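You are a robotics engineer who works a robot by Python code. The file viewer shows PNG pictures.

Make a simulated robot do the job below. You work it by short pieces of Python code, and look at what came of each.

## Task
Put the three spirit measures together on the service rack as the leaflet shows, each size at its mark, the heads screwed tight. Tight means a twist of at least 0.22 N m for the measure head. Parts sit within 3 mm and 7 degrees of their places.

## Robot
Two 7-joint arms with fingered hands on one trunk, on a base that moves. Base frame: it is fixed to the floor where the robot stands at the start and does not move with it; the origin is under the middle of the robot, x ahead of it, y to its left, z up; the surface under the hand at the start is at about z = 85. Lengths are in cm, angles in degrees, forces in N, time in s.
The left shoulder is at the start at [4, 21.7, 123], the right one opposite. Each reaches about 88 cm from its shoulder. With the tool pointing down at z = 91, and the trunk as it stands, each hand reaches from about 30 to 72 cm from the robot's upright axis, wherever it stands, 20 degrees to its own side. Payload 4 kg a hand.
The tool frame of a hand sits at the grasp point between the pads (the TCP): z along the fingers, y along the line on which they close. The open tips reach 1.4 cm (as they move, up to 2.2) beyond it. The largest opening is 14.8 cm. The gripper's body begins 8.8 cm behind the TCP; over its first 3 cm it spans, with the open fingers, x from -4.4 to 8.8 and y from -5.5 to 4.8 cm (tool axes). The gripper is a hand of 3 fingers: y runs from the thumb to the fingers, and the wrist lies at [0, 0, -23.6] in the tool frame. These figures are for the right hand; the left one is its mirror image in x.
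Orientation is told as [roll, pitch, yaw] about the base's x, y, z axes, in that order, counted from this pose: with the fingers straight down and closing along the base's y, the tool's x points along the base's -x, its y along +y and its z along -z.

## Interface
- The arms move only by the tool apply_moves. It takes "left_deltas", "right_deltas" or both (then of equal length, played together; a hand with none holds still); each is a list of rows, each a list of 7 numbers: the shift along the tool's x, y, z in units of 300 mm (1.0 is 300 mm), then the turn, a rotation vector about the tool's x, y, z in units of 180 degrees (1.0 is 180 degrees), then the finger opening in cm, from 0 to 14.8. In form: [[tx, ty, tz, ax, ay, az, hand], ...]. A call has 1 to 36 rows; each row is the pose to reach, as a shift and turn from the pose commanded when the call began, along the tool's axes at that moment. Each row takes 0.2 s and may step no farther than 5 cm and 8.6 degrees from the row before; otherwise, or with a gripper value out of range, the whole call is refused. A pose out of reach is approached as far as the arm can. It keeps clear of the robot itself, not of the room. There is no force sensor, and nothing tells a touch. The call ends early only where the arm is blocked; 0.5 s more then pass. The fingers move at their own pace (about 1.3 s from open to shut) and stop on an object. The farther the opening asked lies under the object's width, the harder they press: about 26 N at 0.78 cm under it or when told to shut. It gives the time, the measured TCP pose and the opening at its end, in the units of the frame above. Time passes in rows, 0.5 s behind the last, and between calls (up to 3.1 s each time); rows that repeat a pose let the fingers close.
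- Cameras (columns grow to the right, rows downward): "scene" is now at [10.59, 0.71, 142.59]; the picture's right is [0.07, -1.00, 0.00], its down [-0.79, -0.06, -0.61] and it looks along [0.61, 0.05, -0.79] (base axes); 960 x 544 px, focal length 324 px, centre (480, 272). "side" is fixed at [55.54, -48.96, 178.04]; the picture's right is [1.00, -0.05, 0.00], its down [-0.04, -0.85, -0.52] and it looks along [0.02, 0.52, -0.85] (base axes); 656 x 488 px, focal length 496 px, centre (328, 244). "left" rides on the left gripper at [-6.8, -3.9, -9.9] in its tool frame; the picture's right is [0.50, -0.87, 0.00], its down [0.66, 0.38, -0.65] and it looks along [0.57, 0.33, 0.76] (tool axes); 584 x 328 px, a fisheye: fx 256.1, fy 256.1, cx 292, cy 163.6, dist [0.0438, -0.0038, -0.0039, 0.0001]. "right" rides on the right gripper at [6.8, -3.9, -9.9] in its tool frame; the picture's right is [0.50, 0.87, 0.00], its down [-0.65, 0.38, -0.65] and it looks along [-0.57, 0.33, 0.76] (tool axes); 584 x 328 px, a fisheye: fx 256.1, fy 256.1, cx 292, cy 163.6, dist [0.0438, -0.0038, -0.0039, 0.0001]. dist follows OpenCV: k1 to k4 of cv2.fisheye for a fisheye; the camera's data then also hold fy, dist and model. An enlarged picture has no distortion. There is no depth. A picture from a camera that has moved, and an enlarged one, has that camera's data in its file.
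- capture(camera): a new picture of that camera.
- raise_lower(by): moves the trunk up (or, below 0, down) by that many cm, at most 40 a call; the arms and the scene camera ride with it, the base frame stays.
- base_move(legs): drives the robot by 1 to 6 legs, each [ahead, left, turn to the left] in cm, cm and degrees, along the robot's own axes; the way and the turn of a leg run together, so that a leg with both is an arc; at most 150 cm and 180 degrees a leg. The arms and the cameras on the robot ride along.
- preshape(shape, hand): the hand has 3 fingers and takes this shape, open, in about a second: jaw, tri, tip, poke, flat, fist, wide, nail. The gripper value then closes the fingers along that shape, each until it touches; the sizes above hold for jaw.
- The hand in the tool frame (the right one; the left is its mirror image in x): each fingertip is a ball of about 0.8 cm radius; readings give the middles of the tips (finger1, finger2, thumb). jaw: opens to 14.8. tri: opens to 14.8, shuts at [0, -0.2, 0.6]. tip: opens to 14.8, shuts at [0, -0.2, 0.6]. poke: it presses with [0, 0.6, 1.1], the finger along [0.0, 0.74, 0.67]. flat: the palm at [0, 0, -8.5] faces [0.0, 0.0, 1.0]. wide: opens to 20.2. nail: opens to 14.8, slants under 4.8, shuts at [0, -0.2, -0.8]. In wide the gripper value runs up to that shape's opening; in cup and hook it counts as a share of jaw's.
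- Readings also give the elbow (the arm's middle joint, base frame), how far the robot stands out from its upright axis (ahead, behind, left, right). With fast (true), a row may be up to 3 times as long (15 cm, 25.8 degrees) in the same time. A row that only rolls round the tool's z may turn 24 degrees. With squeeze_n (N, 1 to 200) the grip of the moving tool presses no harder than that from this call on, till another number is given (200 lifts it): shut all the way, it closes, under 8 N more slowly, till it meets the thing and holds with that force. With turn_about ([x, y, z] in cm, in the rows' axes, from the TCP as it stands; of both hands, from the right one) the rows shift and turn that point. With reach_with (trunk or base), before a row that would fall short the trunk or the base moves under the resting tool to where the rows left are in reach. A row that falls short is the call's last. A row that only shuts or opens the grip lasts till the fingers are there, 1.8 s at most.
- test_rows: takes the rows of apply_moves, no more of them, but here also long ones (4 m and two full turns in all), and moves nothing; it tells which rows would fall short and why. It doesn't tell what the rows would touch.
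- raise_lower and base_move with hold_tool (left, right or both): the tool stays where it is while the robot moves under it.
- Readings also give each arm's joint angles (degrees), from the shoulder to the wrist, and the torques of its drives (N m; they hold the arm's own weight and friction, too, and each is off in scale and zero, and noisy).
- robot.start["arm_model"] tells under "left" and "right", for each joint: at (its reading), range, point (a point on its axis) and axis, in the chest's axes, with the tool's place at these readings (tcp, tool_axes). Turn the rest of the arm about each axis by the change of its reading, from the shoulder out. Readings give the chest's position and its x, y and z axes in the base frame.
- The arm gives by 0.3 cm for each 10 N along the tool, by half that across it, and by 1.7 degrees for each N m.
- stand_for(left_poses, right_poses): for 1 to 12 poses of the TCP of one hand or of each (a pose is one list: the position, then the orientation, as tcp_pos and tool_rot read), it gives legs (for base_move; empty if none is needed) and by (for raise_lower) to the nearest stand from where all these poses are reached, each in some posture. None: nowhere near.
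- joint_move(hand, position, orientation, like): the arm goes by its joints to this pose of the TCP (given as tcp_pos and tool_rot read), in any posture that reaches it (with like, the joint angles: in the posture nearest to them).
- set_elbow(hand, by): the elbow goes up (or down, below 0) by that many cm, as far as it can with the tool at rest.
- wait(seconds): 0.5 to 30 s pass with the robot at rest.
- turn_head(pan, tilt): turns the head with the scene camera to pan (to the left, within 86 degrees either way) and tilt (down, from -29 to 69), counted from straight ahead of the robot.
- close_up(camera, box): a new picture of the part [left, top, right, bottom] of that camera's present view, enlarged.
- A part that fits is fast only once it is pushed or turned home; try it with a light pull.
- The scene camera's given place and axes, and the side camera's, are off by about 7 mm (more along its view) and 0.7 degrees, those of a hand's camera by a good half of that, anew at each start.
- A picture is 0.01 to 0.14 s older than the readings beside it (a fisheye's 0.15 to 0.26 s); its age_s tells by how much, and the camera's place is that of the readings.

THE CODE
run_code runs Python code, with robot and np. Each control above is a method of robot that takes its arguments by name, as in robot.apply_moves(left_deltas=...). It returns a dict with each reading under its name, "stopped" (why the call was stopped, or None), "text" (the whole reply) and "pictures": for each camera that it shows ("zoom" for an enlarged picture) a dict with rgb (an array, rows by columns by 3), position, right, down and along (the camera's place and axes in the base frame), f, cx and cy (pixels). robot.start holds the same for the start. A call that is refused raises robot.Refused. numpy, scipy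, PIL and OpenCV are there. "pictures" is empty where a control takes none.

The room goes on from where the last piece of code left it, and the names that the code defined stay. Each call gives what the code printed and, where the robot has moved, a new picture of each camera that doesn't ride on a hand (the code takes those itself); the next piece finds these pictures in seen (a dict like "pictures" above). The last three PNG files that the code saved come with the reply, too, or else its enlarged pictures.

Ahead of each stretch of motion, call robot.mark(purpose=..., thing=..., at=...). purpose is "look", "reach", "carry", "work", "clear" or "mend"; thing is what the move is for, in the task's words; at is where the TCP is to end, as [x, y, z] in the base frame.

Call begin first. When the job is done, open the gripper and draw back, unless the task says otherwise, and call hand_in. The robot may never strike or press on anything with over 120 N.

Request:
begin()

```text
The code runs in /workdir/runs/start0.
clock: 0.0
left_tcp_pos: [39.34, 22.36, 117.7]
left_tool_rot: [-0.1, 0.1, 0.0]
left_finger_gap: 14.79
left_shape: jaw
left_fingertips: [[-7.01, 4.05, 0.55], [7.12, 4.08, 0.67], [0.01, -8.26, 0.63]]
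left_joint angles: [112.9, 48.4, -83.0, 117.0, -112.5, 130.7, -64.8]
left_joint torques: [13.86, -3.78, 4.71, -0.3, -0.09, -0.27, 0.01]
left_elbow: [28.07, 47.11, 133.94]
right_tcp_pos: [37.83, -6.15, 114.88]
right_tool_rot: [0.0, 0.1, 0.0]
right_finger_gap: 14.8
right_shape: jaw
right_fingertips: [[7.05, 4.19, 0.59], [-7.13, 4.1, 0.6], [0.02, -8.22, 0.54]]
right_joint angles: [101.7, 22.8, -72.8, 116.1, -118.2, 131.3, 139.5]
right_joint torques: [15.03, 0.52, 4.22, -1.94, -0.09, -0.04, -0.27]
right_elbow: [37.79, -32.93, 131.12]
trunk travel left (down, up): [-40.0, 10.6]
robot x, y, heading: [0.12, -0.11, 0.0]
stands out: [48.8, 27.6, 53.8, 39.7]
chest position: [0.49, -0.03, 122.84]
chest axes: [[1.0, 0.0, -0.0043], [0.0, 1.0, -0.0008], [0.0043, 0.0008, 1.0]]
head pan, tilt: [4.3, 52.1]
at 0 s; pictures: scene, side
```

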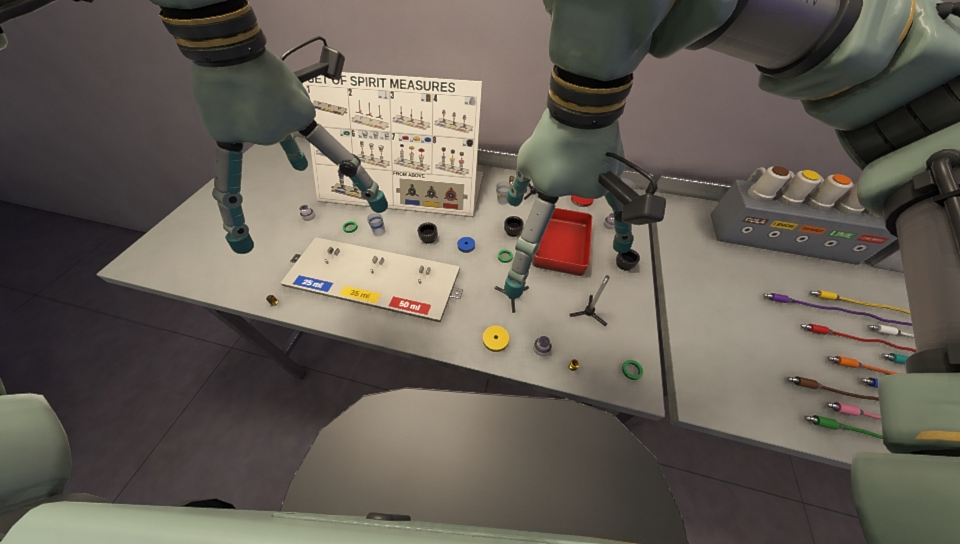

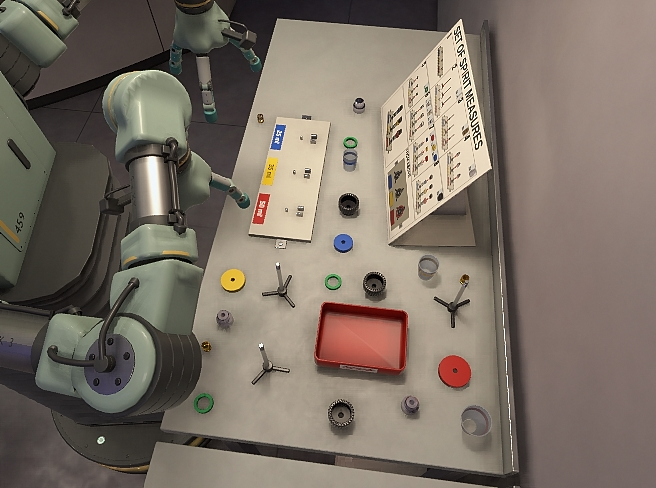

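```python
from PIL import Image
import cv2, json
def save(p,name,scale=1):
    im=Image.fromarray(p['rgb'])
    if scale!=1: im=im.resize((int(im.width*scale),int(im.height*scale)),Image.LANCZOS)
    im.save(name)
def zoom(cam,box,name=None):
    r=robot.close_up(camera=cam,box=box)
    p=r['pictures']['zoom']
    if name: save(p,name)
    return p
print(robot.start.keys())
print(robot.start['arm_model'])
p=zoom('scene',[300,65,490,220],'a.png')
print({k:v for k,v in p.items() if k!='rgb'},p['rgb'].shape)
p=zoom('side',[370,10,510,250],'b.png')
print({k:v for k,v in p.items() if k!='rgb'},p['rgb'].shape)
```

```text
dict_keys(['stopped', 'text', 'clock', 'left_tcp_pos', 'left_tool_rot', 'left_finger_gap', 'left_shape', 'left_fingertips', 'left_joint angles', 'left_joint torques', 'left_elbow', 'right_tcp_pos', 'right_tool_rot', 'right_finger_gap', 'right_shape', 'right_fingertips', 'right_joint angles', 'right_joint torques', 'right_elbow', 'trunk travel left (down, up)', 'robot x, y, heading', 'stands out', 'chest position', 'chest axes', 'head pan, tilt', 'pictures', 'arm_model'])
{'left': {'at': [112.91, 48.37, -82.99, 117.0, -112.47, 130.7, -64.78], 'range': [[-66.0, 170.0], [-23.0, 147.0], [-147.0, 147.0], [2.0, 144.0], [-164.0, 164.0], [-164.0, 164.0], [-172.0, 172.0]], 'point': [[3.47, 14.54, 0.11], [3.47, 21.56, 0.11], [10.16, 29.75, 2.98], [27.69, 46.87, 10.89], [32.74, 39.73, 14.28], [38.18, 22.22, 18.82], [38.22, 22.22, 13.32]], 'axis': [[0.0, -1.0, -0.0008], [-0.3932, -0.0007, 0.9194], [-0.6108, -0.7473, -0.2618], [0.4742, -0.0804, -0.8767], [-0.2876, 0.927, -0.2406], [0.365, 0.7834, 0.5031], [-0.0073, -0.0003, 1.0]], 'slides': [False, False, False, False, False, False, False], 'tcp': [38.35, 22.23, -4.74], 'tool_axes': [[-1.0, -0.0003, -0.0073], [-0.0003, 1.0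, 0.0003], [0.0073, 0.0003, -1.0]]}, 'right': {'at': [101.72, 22.78, -72.83, 116.11, -118.23, 131.3, 139.55], 'range': [[-66.0, 170.0], [-23.0, 147.0], [-147.0, 147.0], [2.0, 144.0], [-164.0, 164.0], [-164.0, 164.0], [-172.0, 172.0]], 'point': [[3.47, -14.74, 0.09], [3.47, -21.75, 0.08], [13.35, -26.0, 2.17], [37.32, -33.25, 8.15], [39.02, -24.59, 11.33], [36.63, -6.43, 15.95], [36.67, -6.43, 10.45]], 'axis': [[0.0, -1.0, -0.0008], [0.2074, 0.0008, -0.9783], [0.902, -0.3873, 0.1909], [-0.3099, -0.2729, 0.9108], [-0.1269, 0.9612, 0.2448], [-0.6554, 0.5623, -0.5043], [0.0072, 0.0011, -1.0]], 'slides': [False, False, False, False, False, False, False], 'tcp': [36.8, -6.41, -7.61], 'tool_axes': [[-1.0, -0.0002, -0.0072], [-0.0002, 1.0, 0.0011], [0.0072, 0.0011, -1.0]]}}
{'position': array([ 10.59,   0.71, 142.59]), 'right': array([ 7.450e-02, -9.972e-01,  5.000e-04]), 'down': array([-0.79  , -0.0593, -0.6102]), 'along': array([ 0.6086,  0.0451, -0.7922]), 'f': 1136.5, 'cx': 778.3, 'cy': 726.5, 'age_s': 0.023} (544, 960, 3)
{'position': array([ 55.54, -48.96, 178.04]), 'right': array([ 0.9989, -0.0466,  0.    ]), 'down': array([-0.0398, -0.8539, -0.5188]), 'along': array([ 0.0242,  0.5183, -0.8549]), 'f': 1007.7, 'cx': 100.3, 'cy': 475.8, 'age_s': 0.098} (488, 656, 3)
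at 0 s; pictures: a.png, b.png
```

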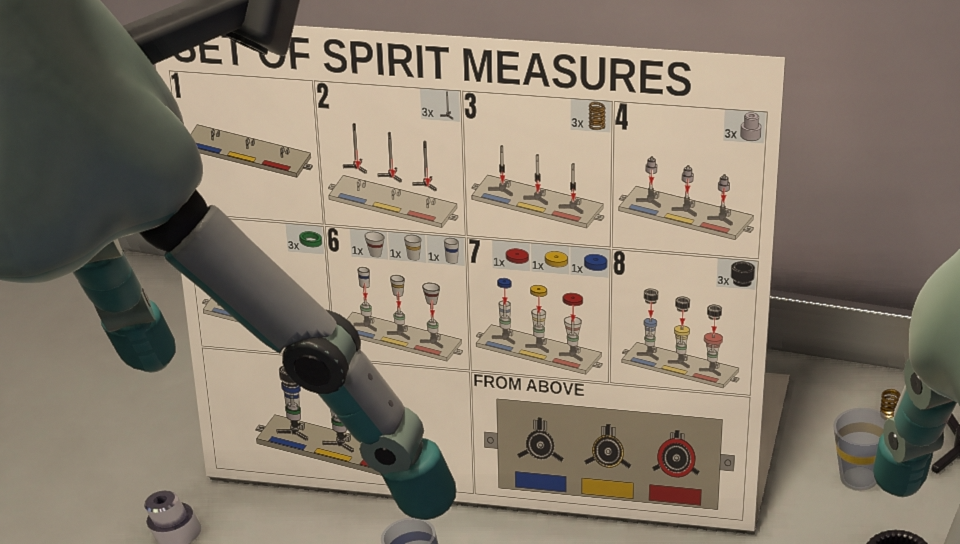

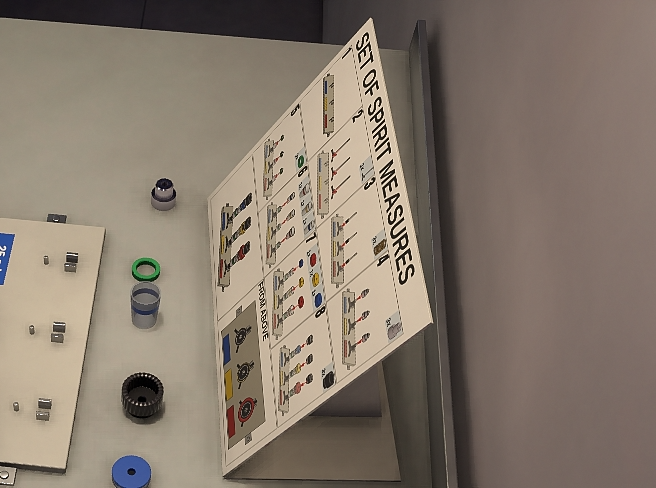

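```python
p=zoom('scene',[335,80,445,142]); save(p,'a.png',1.6)
p=zoom('scene',[385,85,485,142]); save(p,'b.png',1.6)
p=zoom('scene',[345,125,485,205]); save(p,'c.png',1.6)
```

```text
at 0 s; pictures: a.png, b.png, c.png
```

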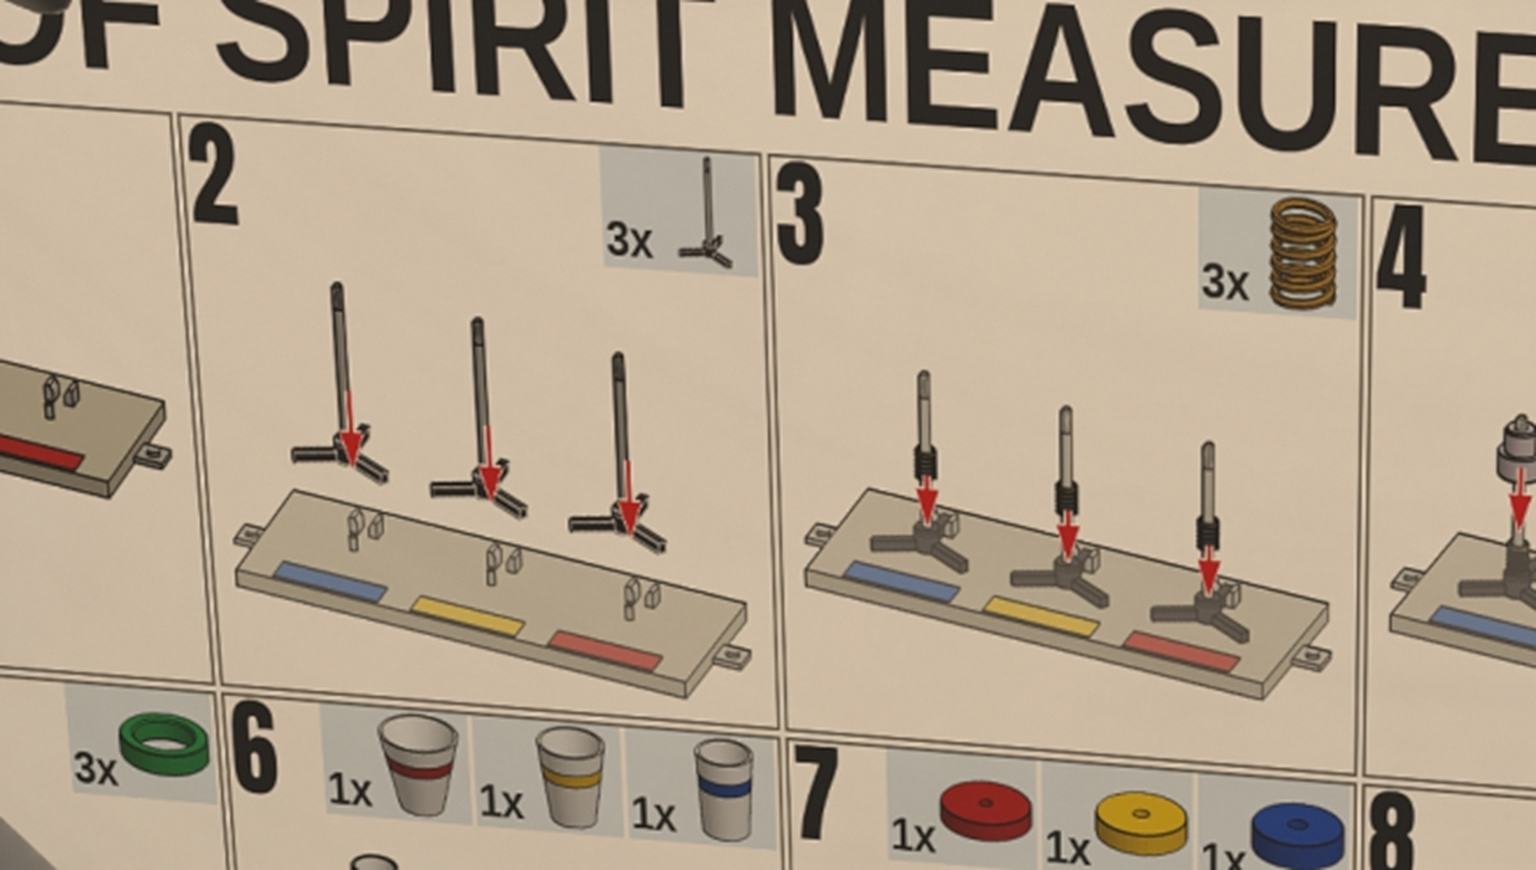

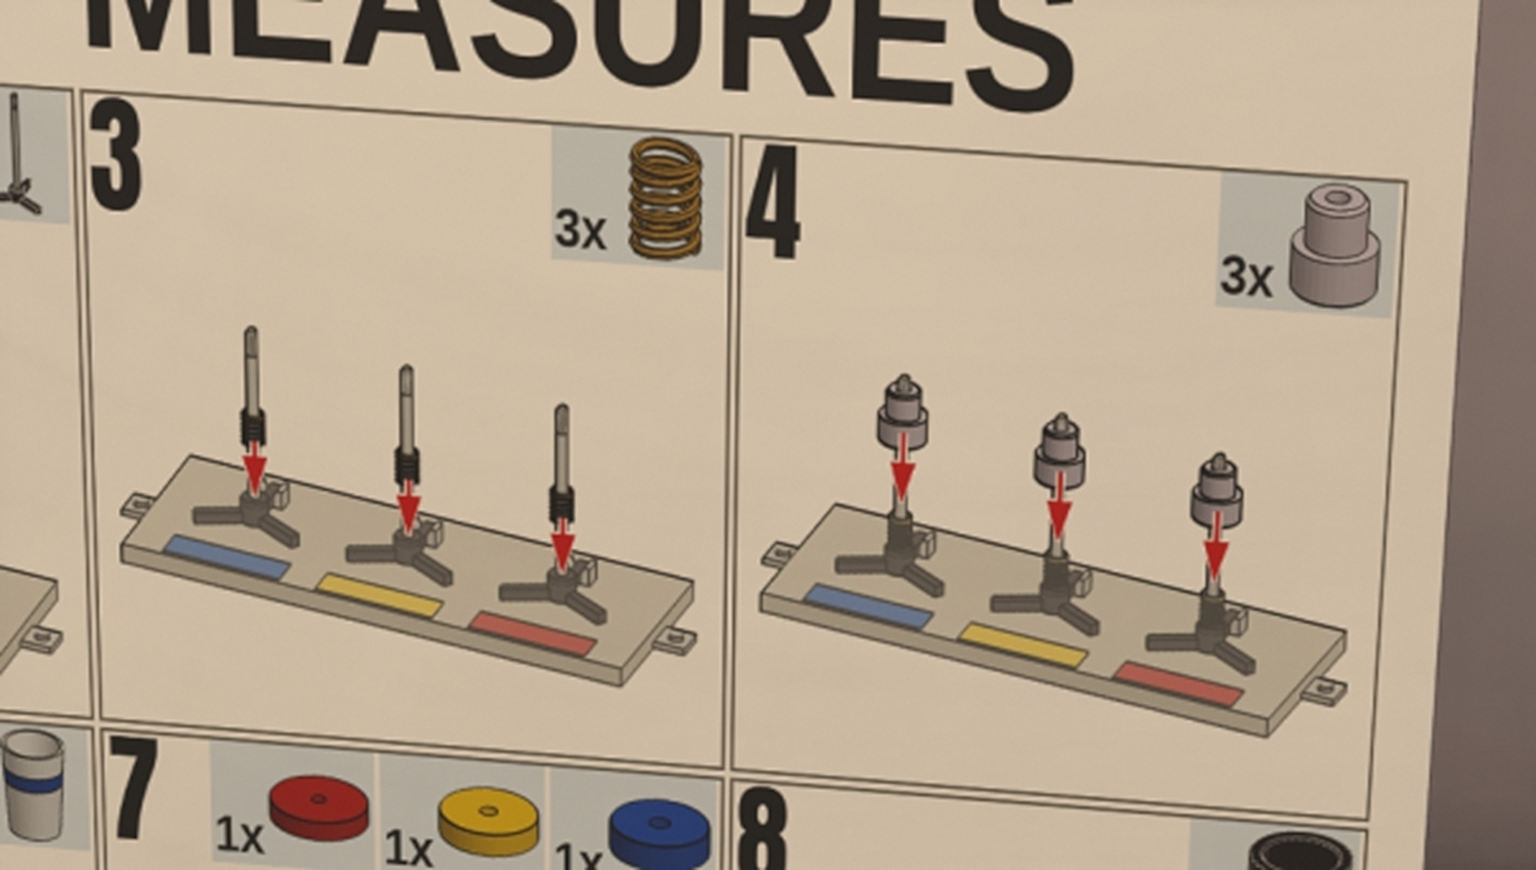

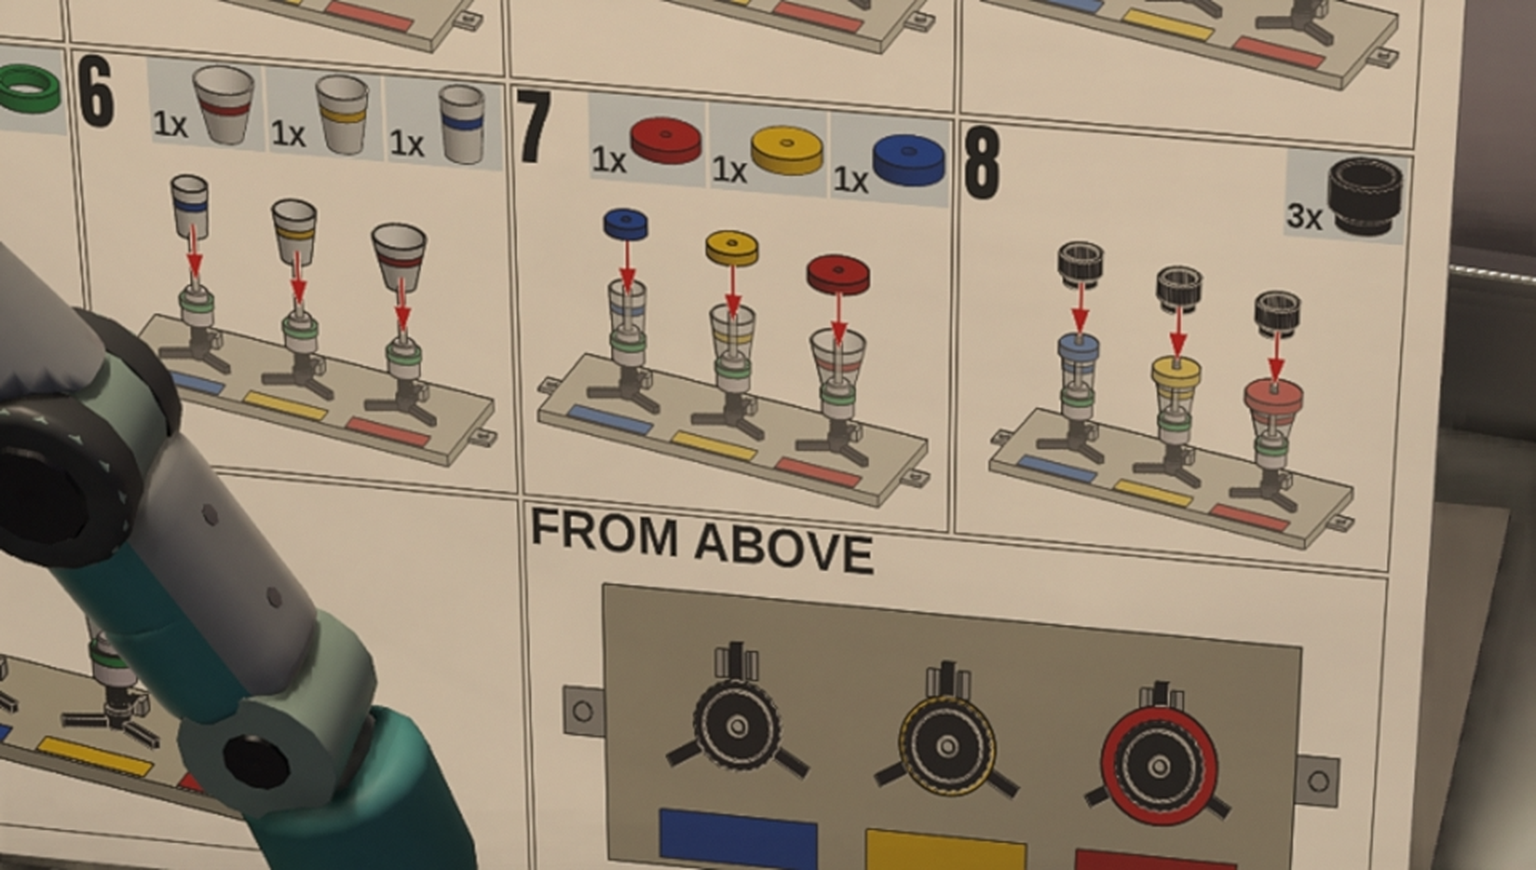

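```python
p=zoom('scene',[280,225,470,330]); save(p,'a.png',1.6)
p=zoom('side',[240,105,345,255]); save(p,'b.png',2)
p=zoom('scene',[480,265,650,385]); save(p,'c.png',1.6)
```

```text
at 0 s; pictures: a.png, b.png, c.png
```

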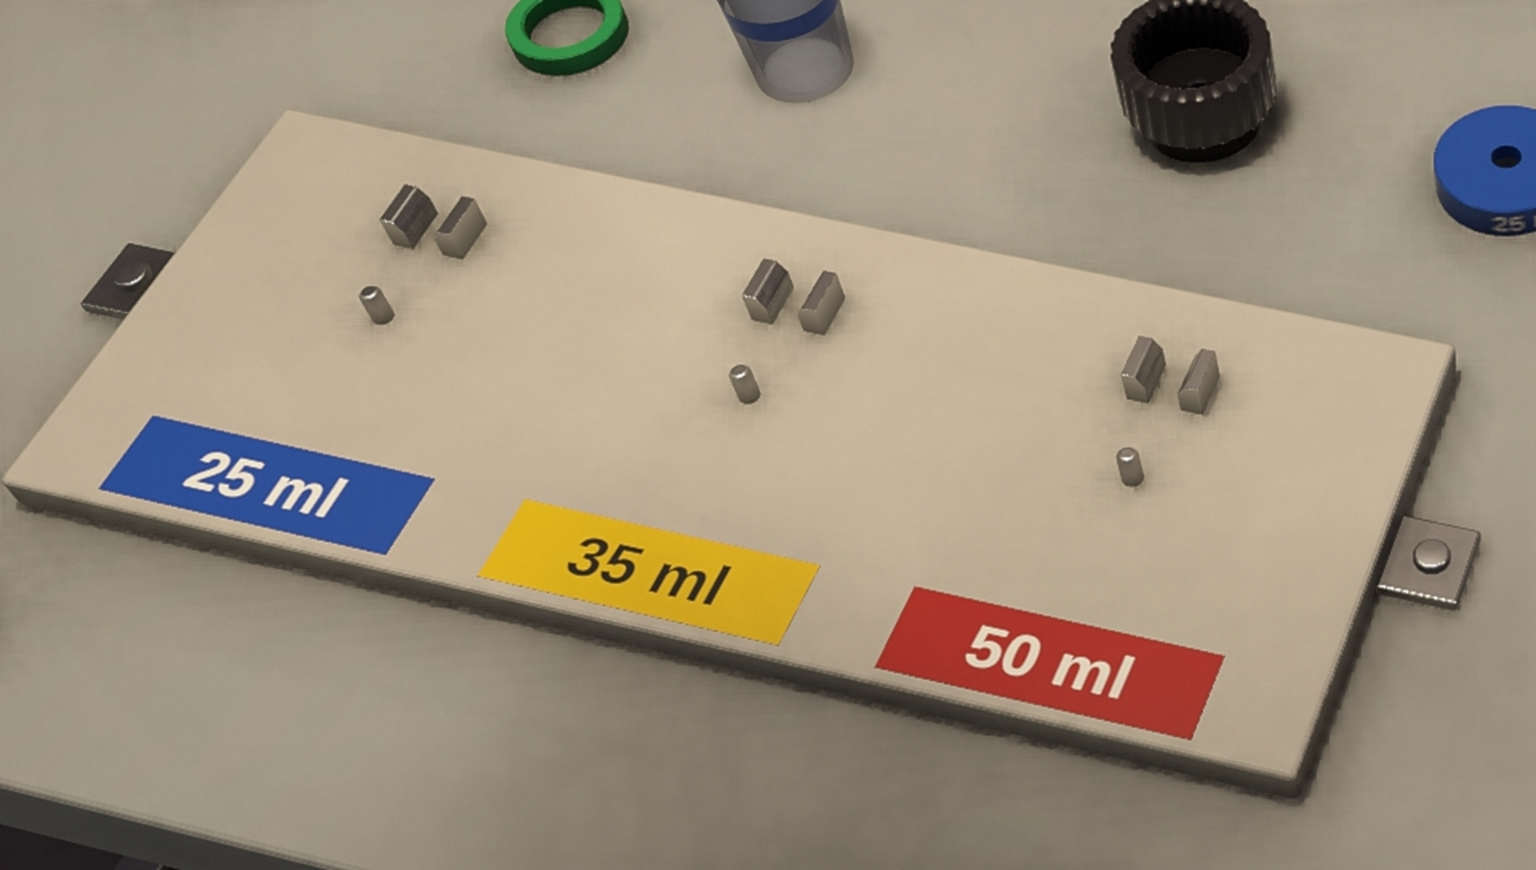

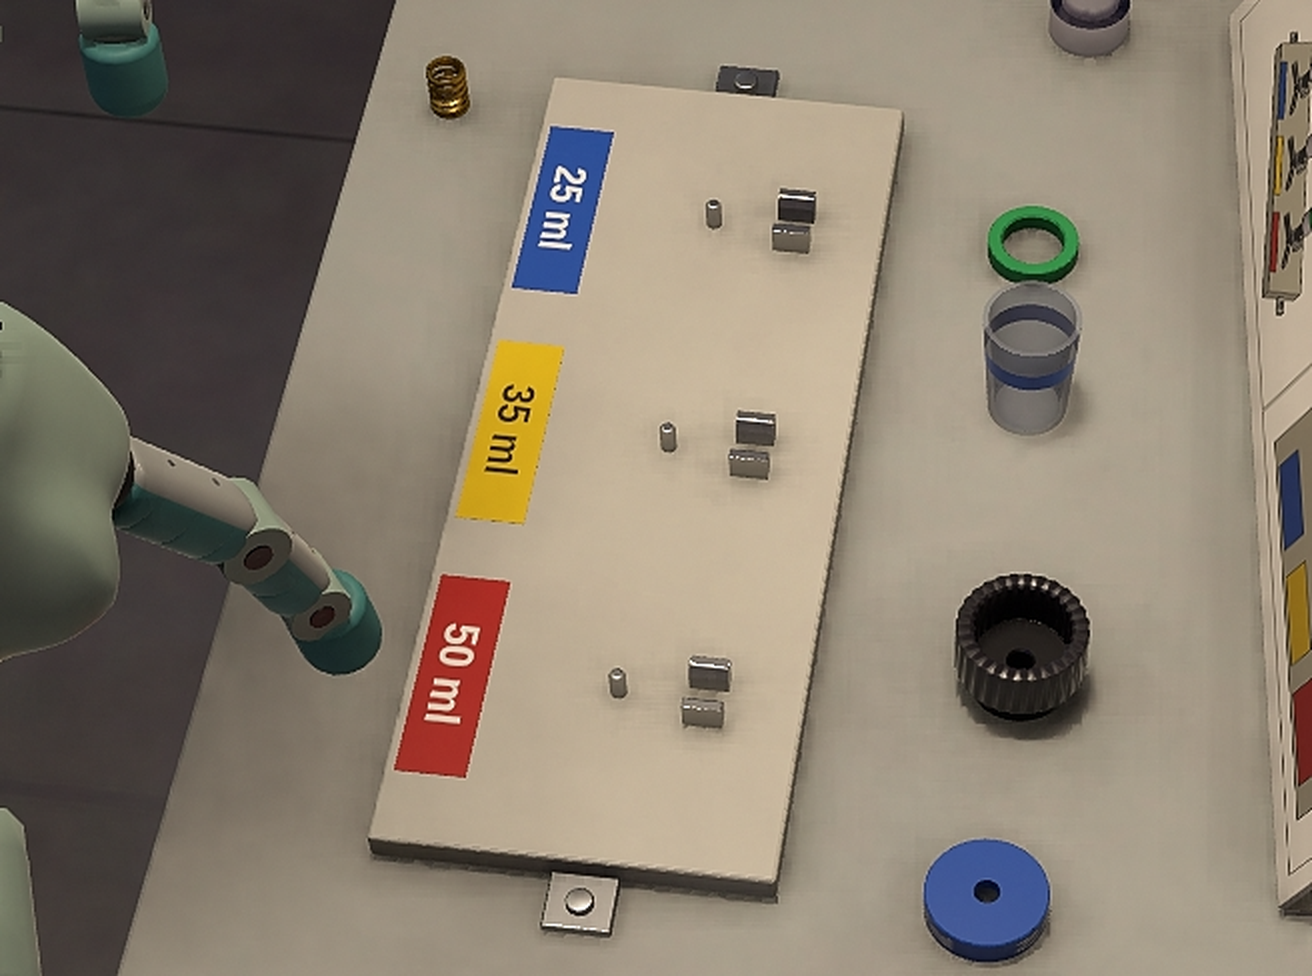

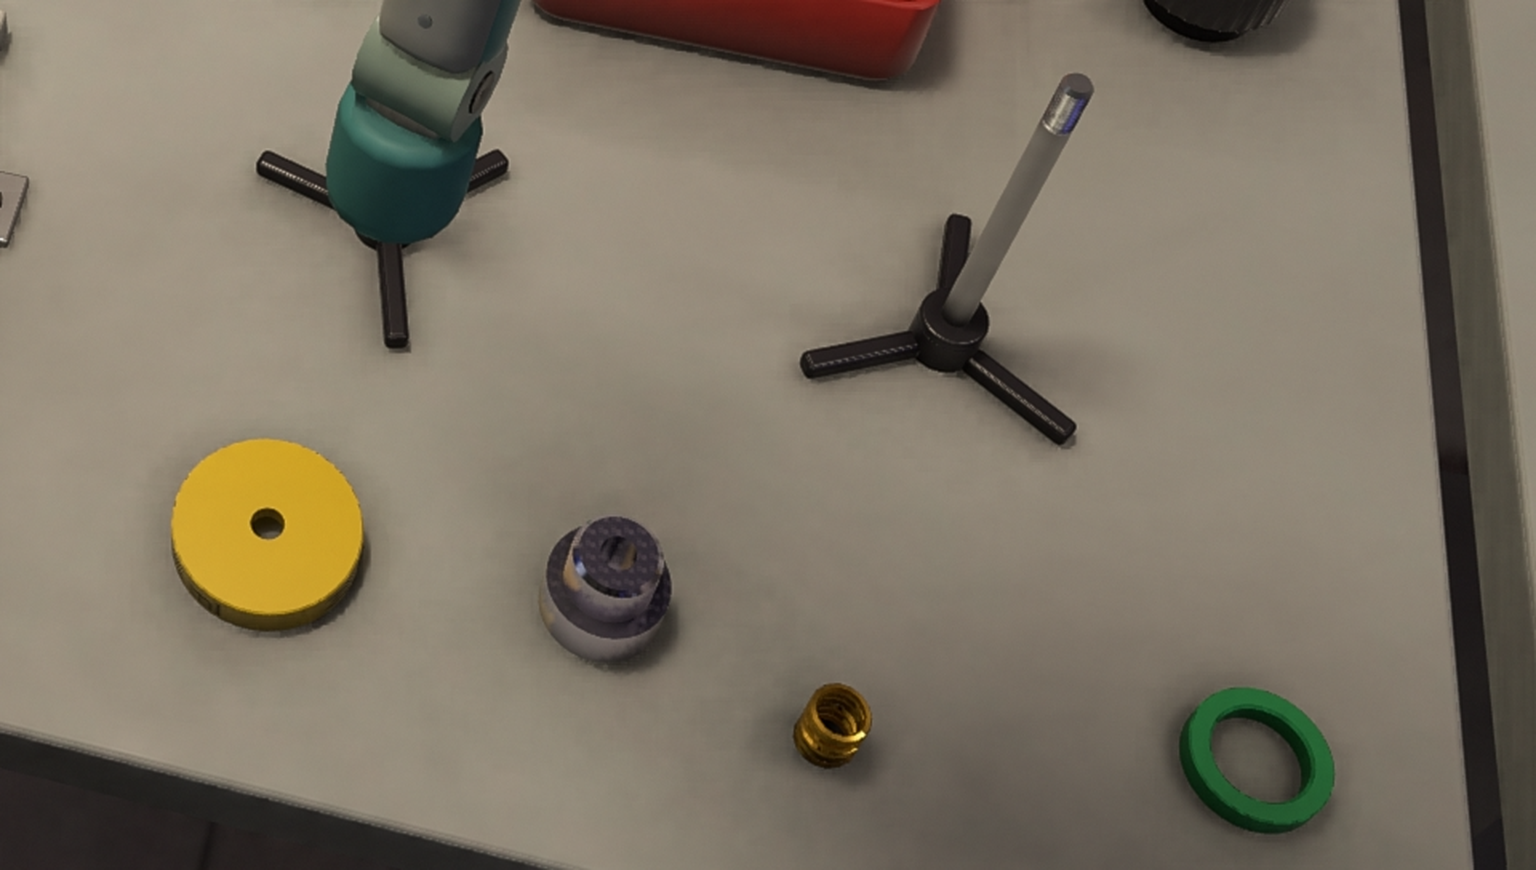

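```python
p=zoom('side',[400,235,510,340]); save(p,'a.png',2)
p=zoom('side',[390,340,510,450]); save(p,'b.png',2)
p=zoom('side',[180,245,310,420]); save(p,'c.png',2)
```

```text
at 0 s; pictures: a.png, b.png, c.png
```

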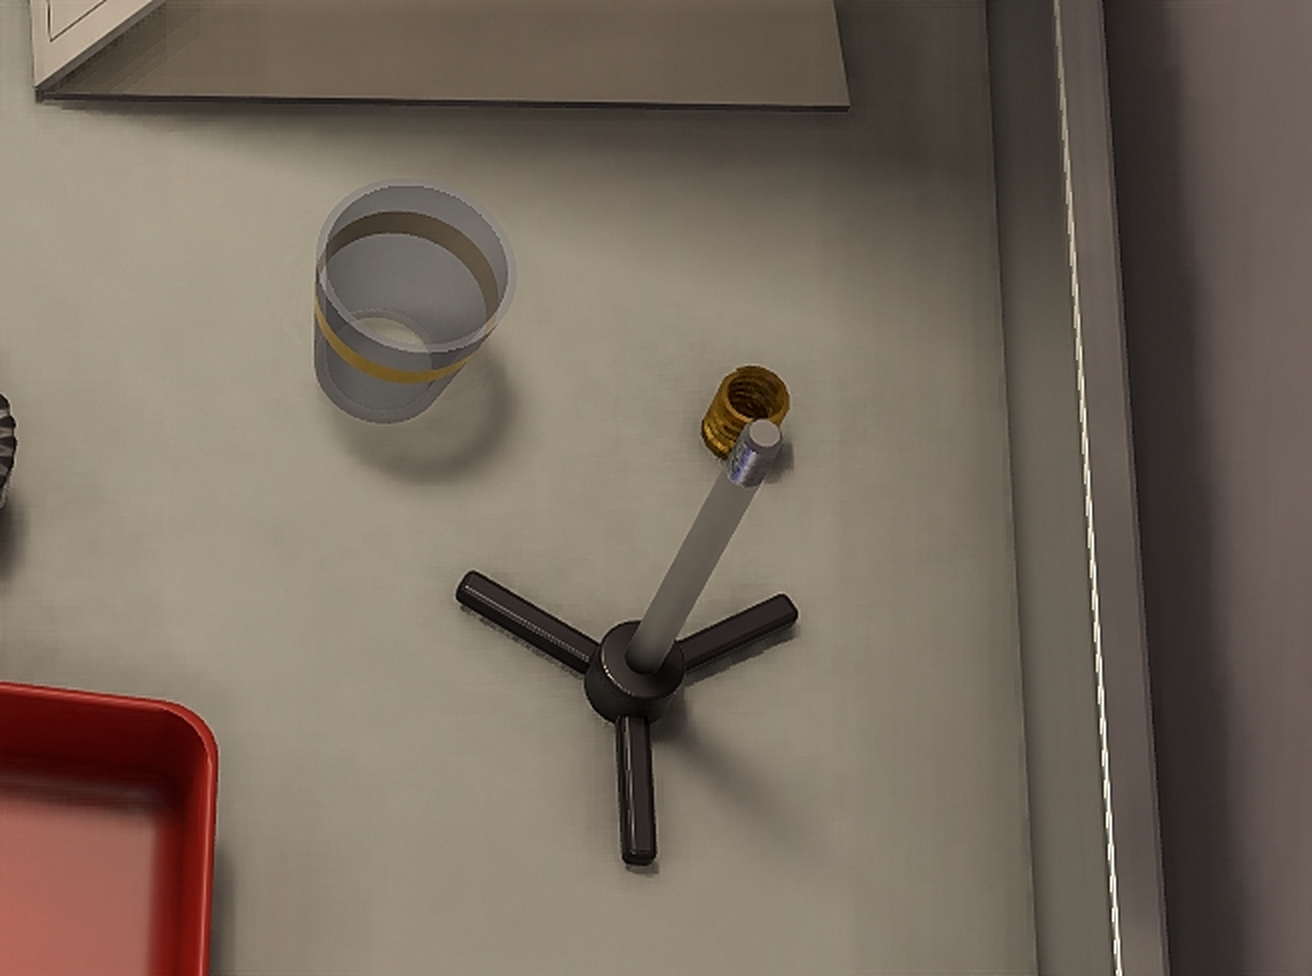

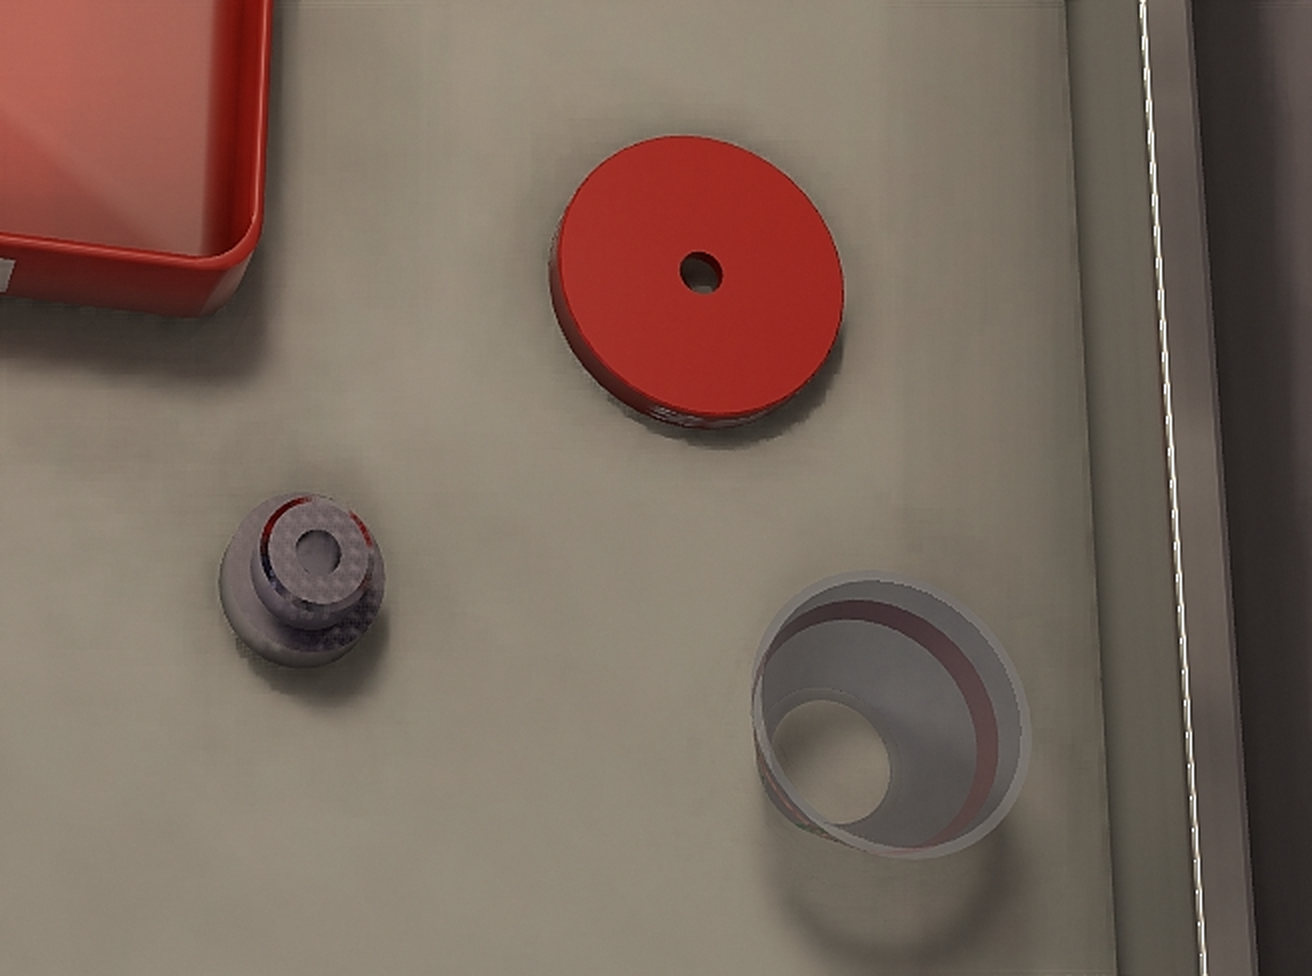

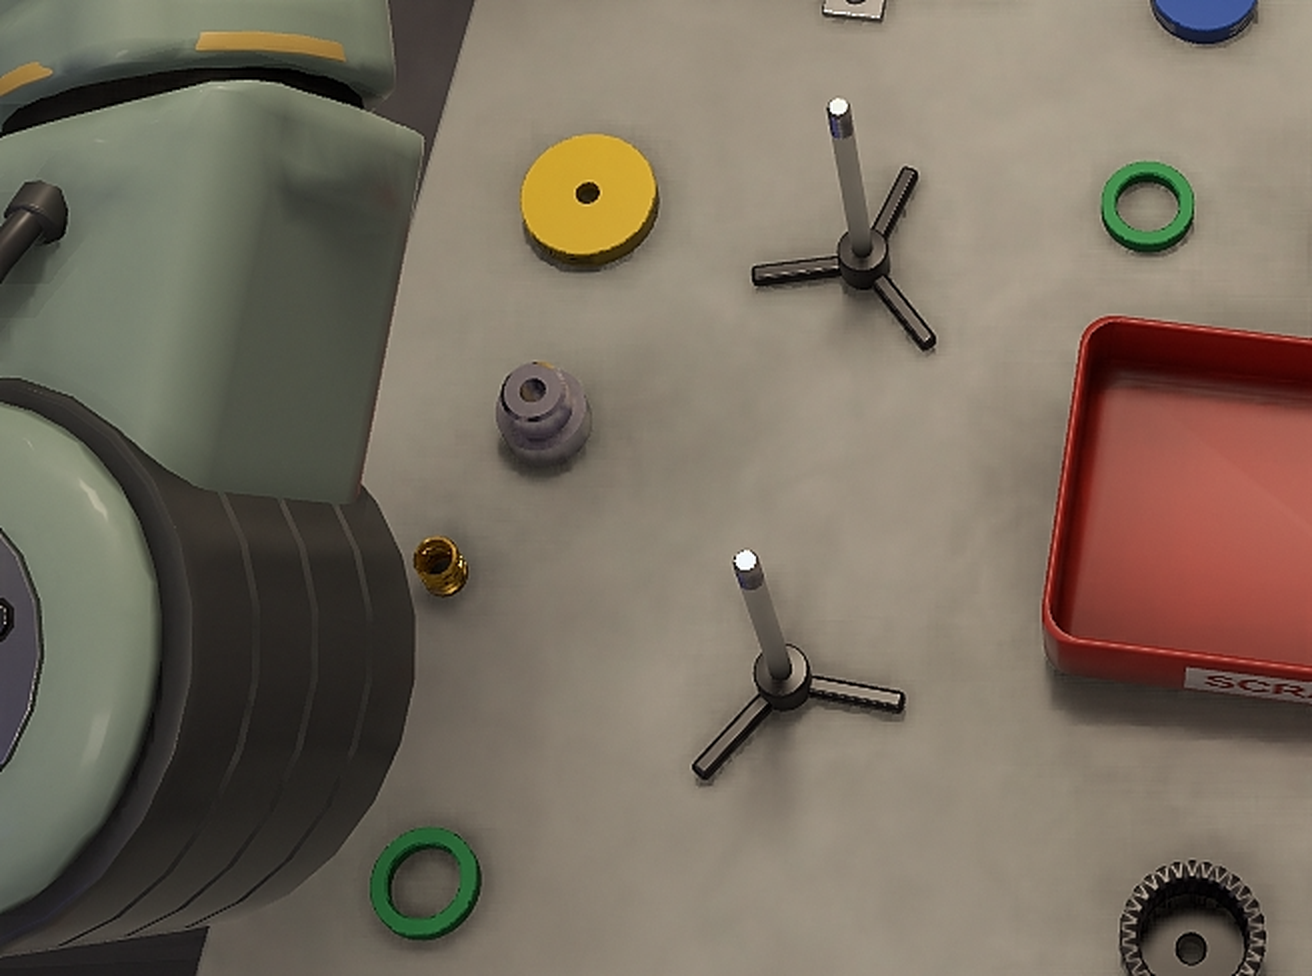

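```python
def cap(cam,name=None,scale=2):
    r=robot.capture(camera=cam)
    p=r['pictures'][cam]
    if name: save(p,name,scale)
    return p
pl=cap('left','a.png'); pr=cap('right','b.png')
for p in (pl,pr): print({k:v for k,v in p.items() if k!='rgb'})
p=zoom('side',[300,180,420,310]); save(p,'c.png',2)
```

```text
{'position': array([ 46.21,  18.58, 127.48]), 'right': array([-0.499 , -0.8666,  0.0017]), 'down': array([-0.6547,  0.3783,  0.6544]), 'along': array([-0.5678,  0.3254, -0.7561]), 'f': 256.1, 'cx': 292.0, 'cy': 163.6, 'fy': 256.1, 'dist': array([ 0.0438, -0.0038, -0.0039,  0.0001]), 'model': 'fisheye', 'age_s': 0.221}
{'position': array([ 30.84, -10.27, 124.72]), 'right': array([-5.007e-01,  8.656e-01,  8.000e-04]), 'down': array([0.6556, 0.3786, 0.6533]), 'along': array([ 0.5652,  0.3276, -0.7571]), 'f': 256.1, 'cx': 292.0, 'cy': 163.6, 'fy': 256.1, 'dist': array([ 0.0438, -0.0038, -0.0039,  0.0001]), 'model': 'fisheye', 'age_s': 0.22}
at 0 s; pictures: a.png, b.png, c.png
```

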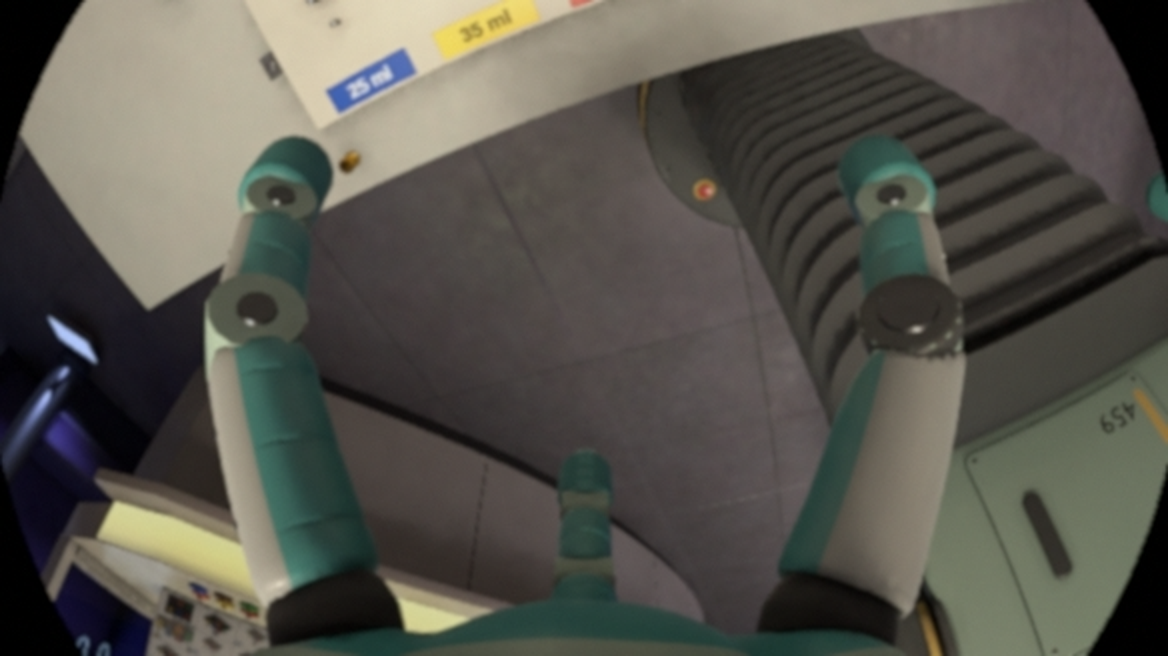

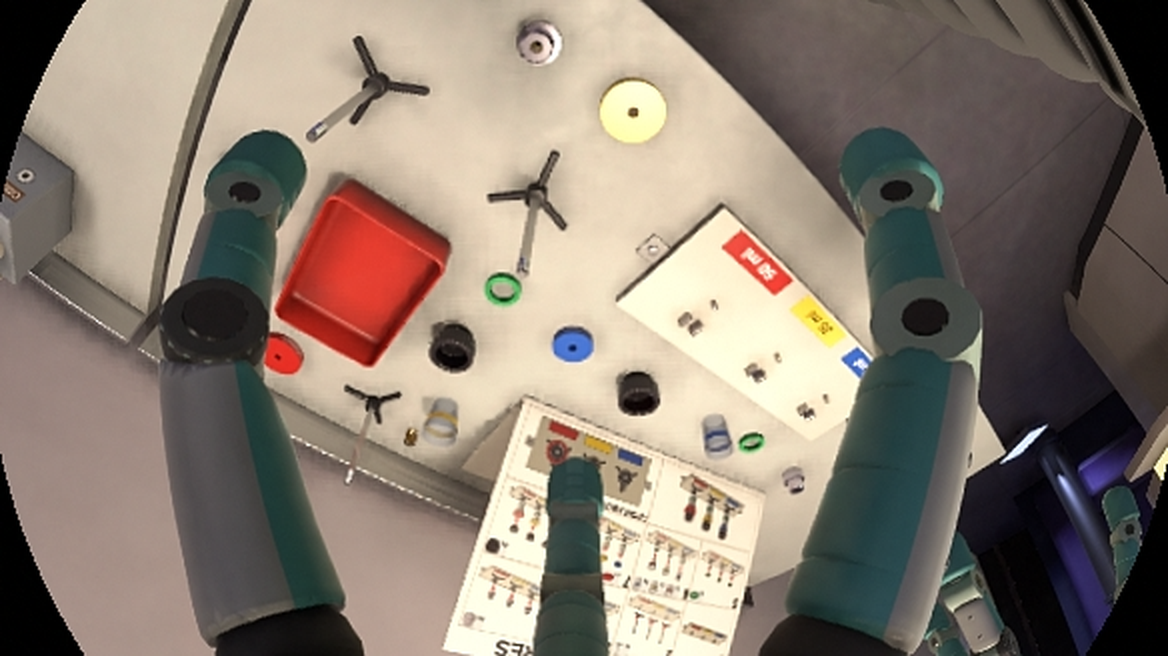

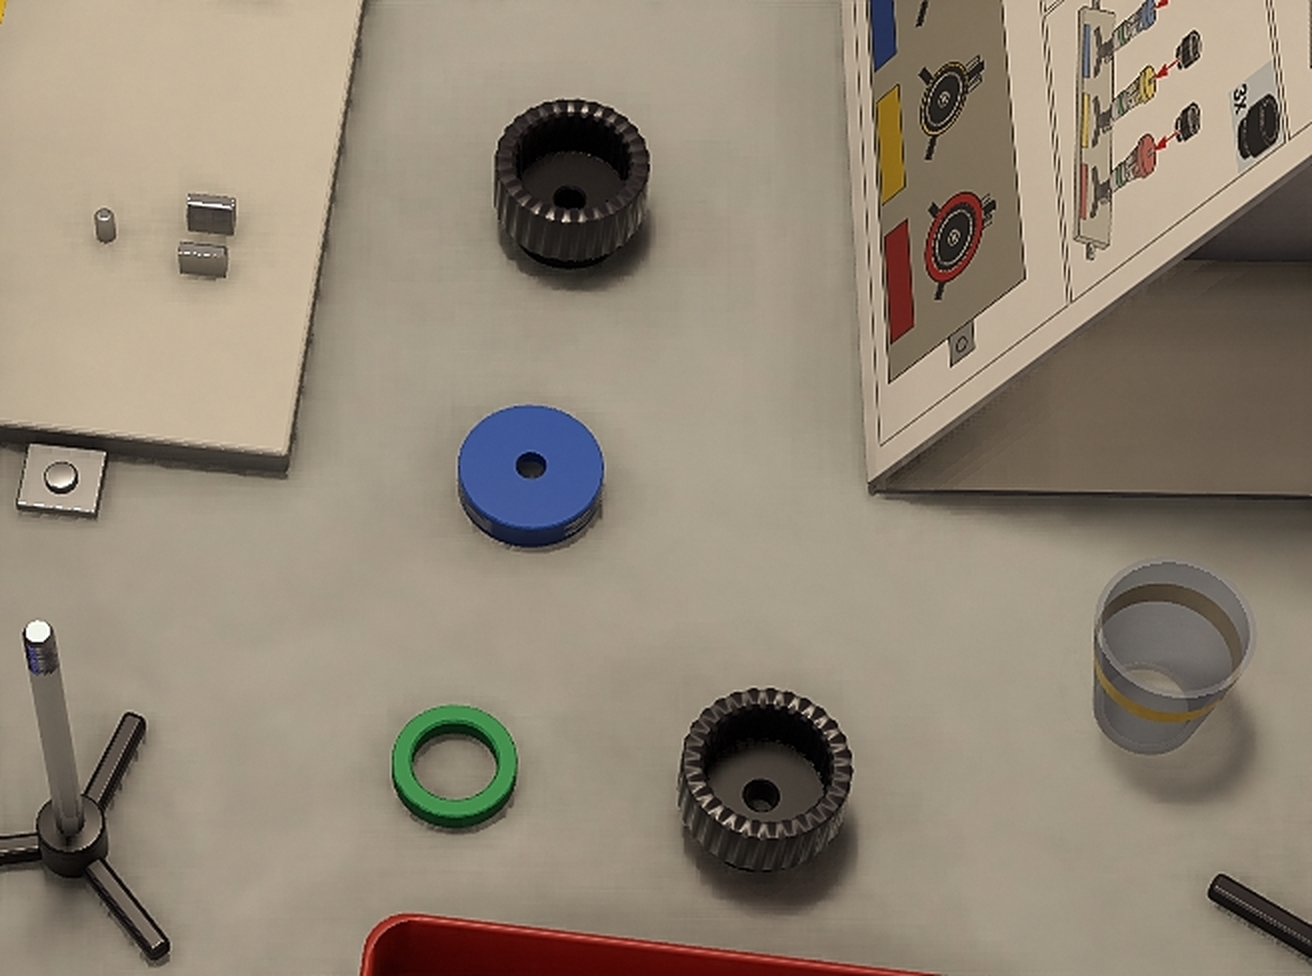

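```python
import time
from scipy.spatial.transform import Rotation as Rot
from scipy.optimize import least_squares
np.set_printoptions(precision=2,suppress=True,linewidth=160)
def camR(p): 
    R=np.array([p['right'],p['down'],p['along']],float)
    u,s,vt=np.linalg.svd(R); return u@vt
def proj(p,X):
    X=np.asarray(X,float); q=(X-p['position'])@camR(p).T
    if p.get('model')=='fisheye':
        r=np.hypot(q[...,0],q[...,1]); th=np.arctan2(r,q[...,2]); k=p['dist']
        td=th*(1+k[0]*th**2+k[1]*th**4+k[2]*th**6+k[3]*th**8)
        return np.stack([p['cx']+p['f']*td*q[...,0]/r,p['cy']+p['f']*td*q[...,1]/r],-1)
    return np.stack([p['cx']+p['f']*q[...,0]/q[...,2],p['cy']+p['f']*q[...,1]/q[...,2]],-1)
def ray(p,uv):
    x=(uv[0]-p['cx'])/p['f']; y=(uv[1]-p['cy'])/p['f']
    if p.get('model')=='fisheye':
        td=np.hypot(x,y); th=td; k=p['dist']
        for i in range(20): th=td/(1+k[0]*th**2+k[1]*th**4+k[2]*th**6+k[3]*th**8)
        d=np.array([np.sin(th)*x/td,np.sin(th)*y/td,np.cos(th)])
    else: d=np.array([x,y,1.]); d/=np.linalg.norm(d)
    return camR(p).T@d
def onz(p,uv,z):
    d=ray(p,uv); return p['position']+d*(z-p['position'][2])/d[2]
def tri(obs):
    A=np.zeros((3,3)); b=np.zeros(3)
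    for p,uv in obs:
        d=ray(p,uv); M=np.eye(3)-np.outer(d,d); A+=M; b+=M@p['position']
    X=np.linalg.solve(A,b)
    return X,[float(np.linalg.norm(np.cross(X-p['position'],ray(p,uv)))) for p,uv in obs]
S0=robot.start['pictures']['scene']; D0=robot.start['pictures']['side']
pts={'pinB':((327,262),(297,138)),'pinY':((374,272),(290,172)),'pinR':((421,282),(282,210)),
'discY':((496,338),(233,279)),'discB':((466,243),(343,242)),'ringM':((505,256),(333,281)),'ringL':((350,227),(350,143)),'ringR':((632,369),(203,403)),
'stem2top':((607,277),(262,346)),'stem2hub':((589,310),(268,367)),'valveF':((543,342),(222,315)),'springF':((574,364),(205,346)),'springL':((271,299),(260,117)),
'headL':((428,229),(349,201)),'headM':((513,222),(375,280)),'headR':((629,256),(341,411))}
for k,(a,b) in pts.items():
    X,e=tri([(S0,a),(D0,b)]); print(k,X,np.round(e,2))
for k,b,z in [('stem3',(453,308),86),('stem1',(283,291),86),('spring3',(464,279),87),('cupY',(426,273),85),('cupR',(471,423),85),('discR',(455,370),86),('valveB',(411,403),88),('valveL',(359,101),88),('cupB',(349,162),85),('tab1',(276,19),85),('tab2',(160,430),85),('tab3',(505,470),85),('tab4',(483,30),85),('leafL',(382,98),85),('leafR',(388,245),85)]:
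    print(k,onz(D0,b,z))
p=zoom('side',[310,340,410,440]); save(p,'a.png',1.5)
p=zoom('right',[225,185,400,328]); save(p,'b.png',2.5)
print({k:v for k,v in p.items() if k!='rgb'})
```

```text
pinB [52.06 36.41 88.47] [0.47 0.47]
pinY [50.28 25.77 88.38] [0.36 0.36]
pinR [48.51 15.36 88.14] [0.5 0.5]
discY [38.17 -0.53 86.1 ] [0.31 0.31]
discB [61.62  7.43 86.45] [0.48 0.48]
ringM [58.96 -1.73 85.8 ] [0.37 0.37]
ringL [65.09 36.35 86.14] [0.48 0.48]
ringR [ 34.09 -25.44  85.48] [0.47 0.47]
stem2top [ 45.9  -19.27  96.98] [0.36 0.36]
stem2hub [ 45.86 -19.26  85.66] [0.52 0.52]
valveF [36.94 -9.21 87.99] [0.51 0.51]
springF [ 33.8  -14.84  86.45] [0.52 0.52]
springL [42.7  44.94 87.42] [0.4 0.4]
headL [63.39 16.53 88.74] [0.34 0.34]
headM [67.39 -3.25 88.53] [0.4 0.4]
headR [ 58.95 -28.75  88.3 ] [0.29 0.29]
stem3 [82.6 -9.4 86. ]
stem1 [48.38 -4.01 86.  ]
spring3 [85.72 -3.5  87.  ]
cupY [78.6  -0.71 85.  ]
cupR [ 82.14 -31.43  85.  ]
discR [ 80.73 -21.98  86.  ]
valveB [ 71.29 -28.11  88.  ]
valveL [68.07 48.31 88.  ]
cupB [64.38 30.6  85.  ]
tab1 [46.14 87.88 85.  ]
tab2 [ 26.34 -30.03  85.  ]
tab3 [ 86.47 -39.39  85.  ]
tab4 [107.72  79.71  85.  ]
leafL [74.73 52.39 85.  ]
leafR [71.31  6.58 85.  ]
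{'position': array([ 30.84, -10.27, 124.72]), 'right': array([-0.5 ,  0.87,  0.  ]), 'down': array([0.66, 0.38, 0.65]), 'along': array([ 0.57,  0.33, -0.76]), 'f': 713.7, 'cx': 217.9, 'cy': -16.5, 'age_s': 0.22}
at 0 s; pictures: a.png, b.png
```

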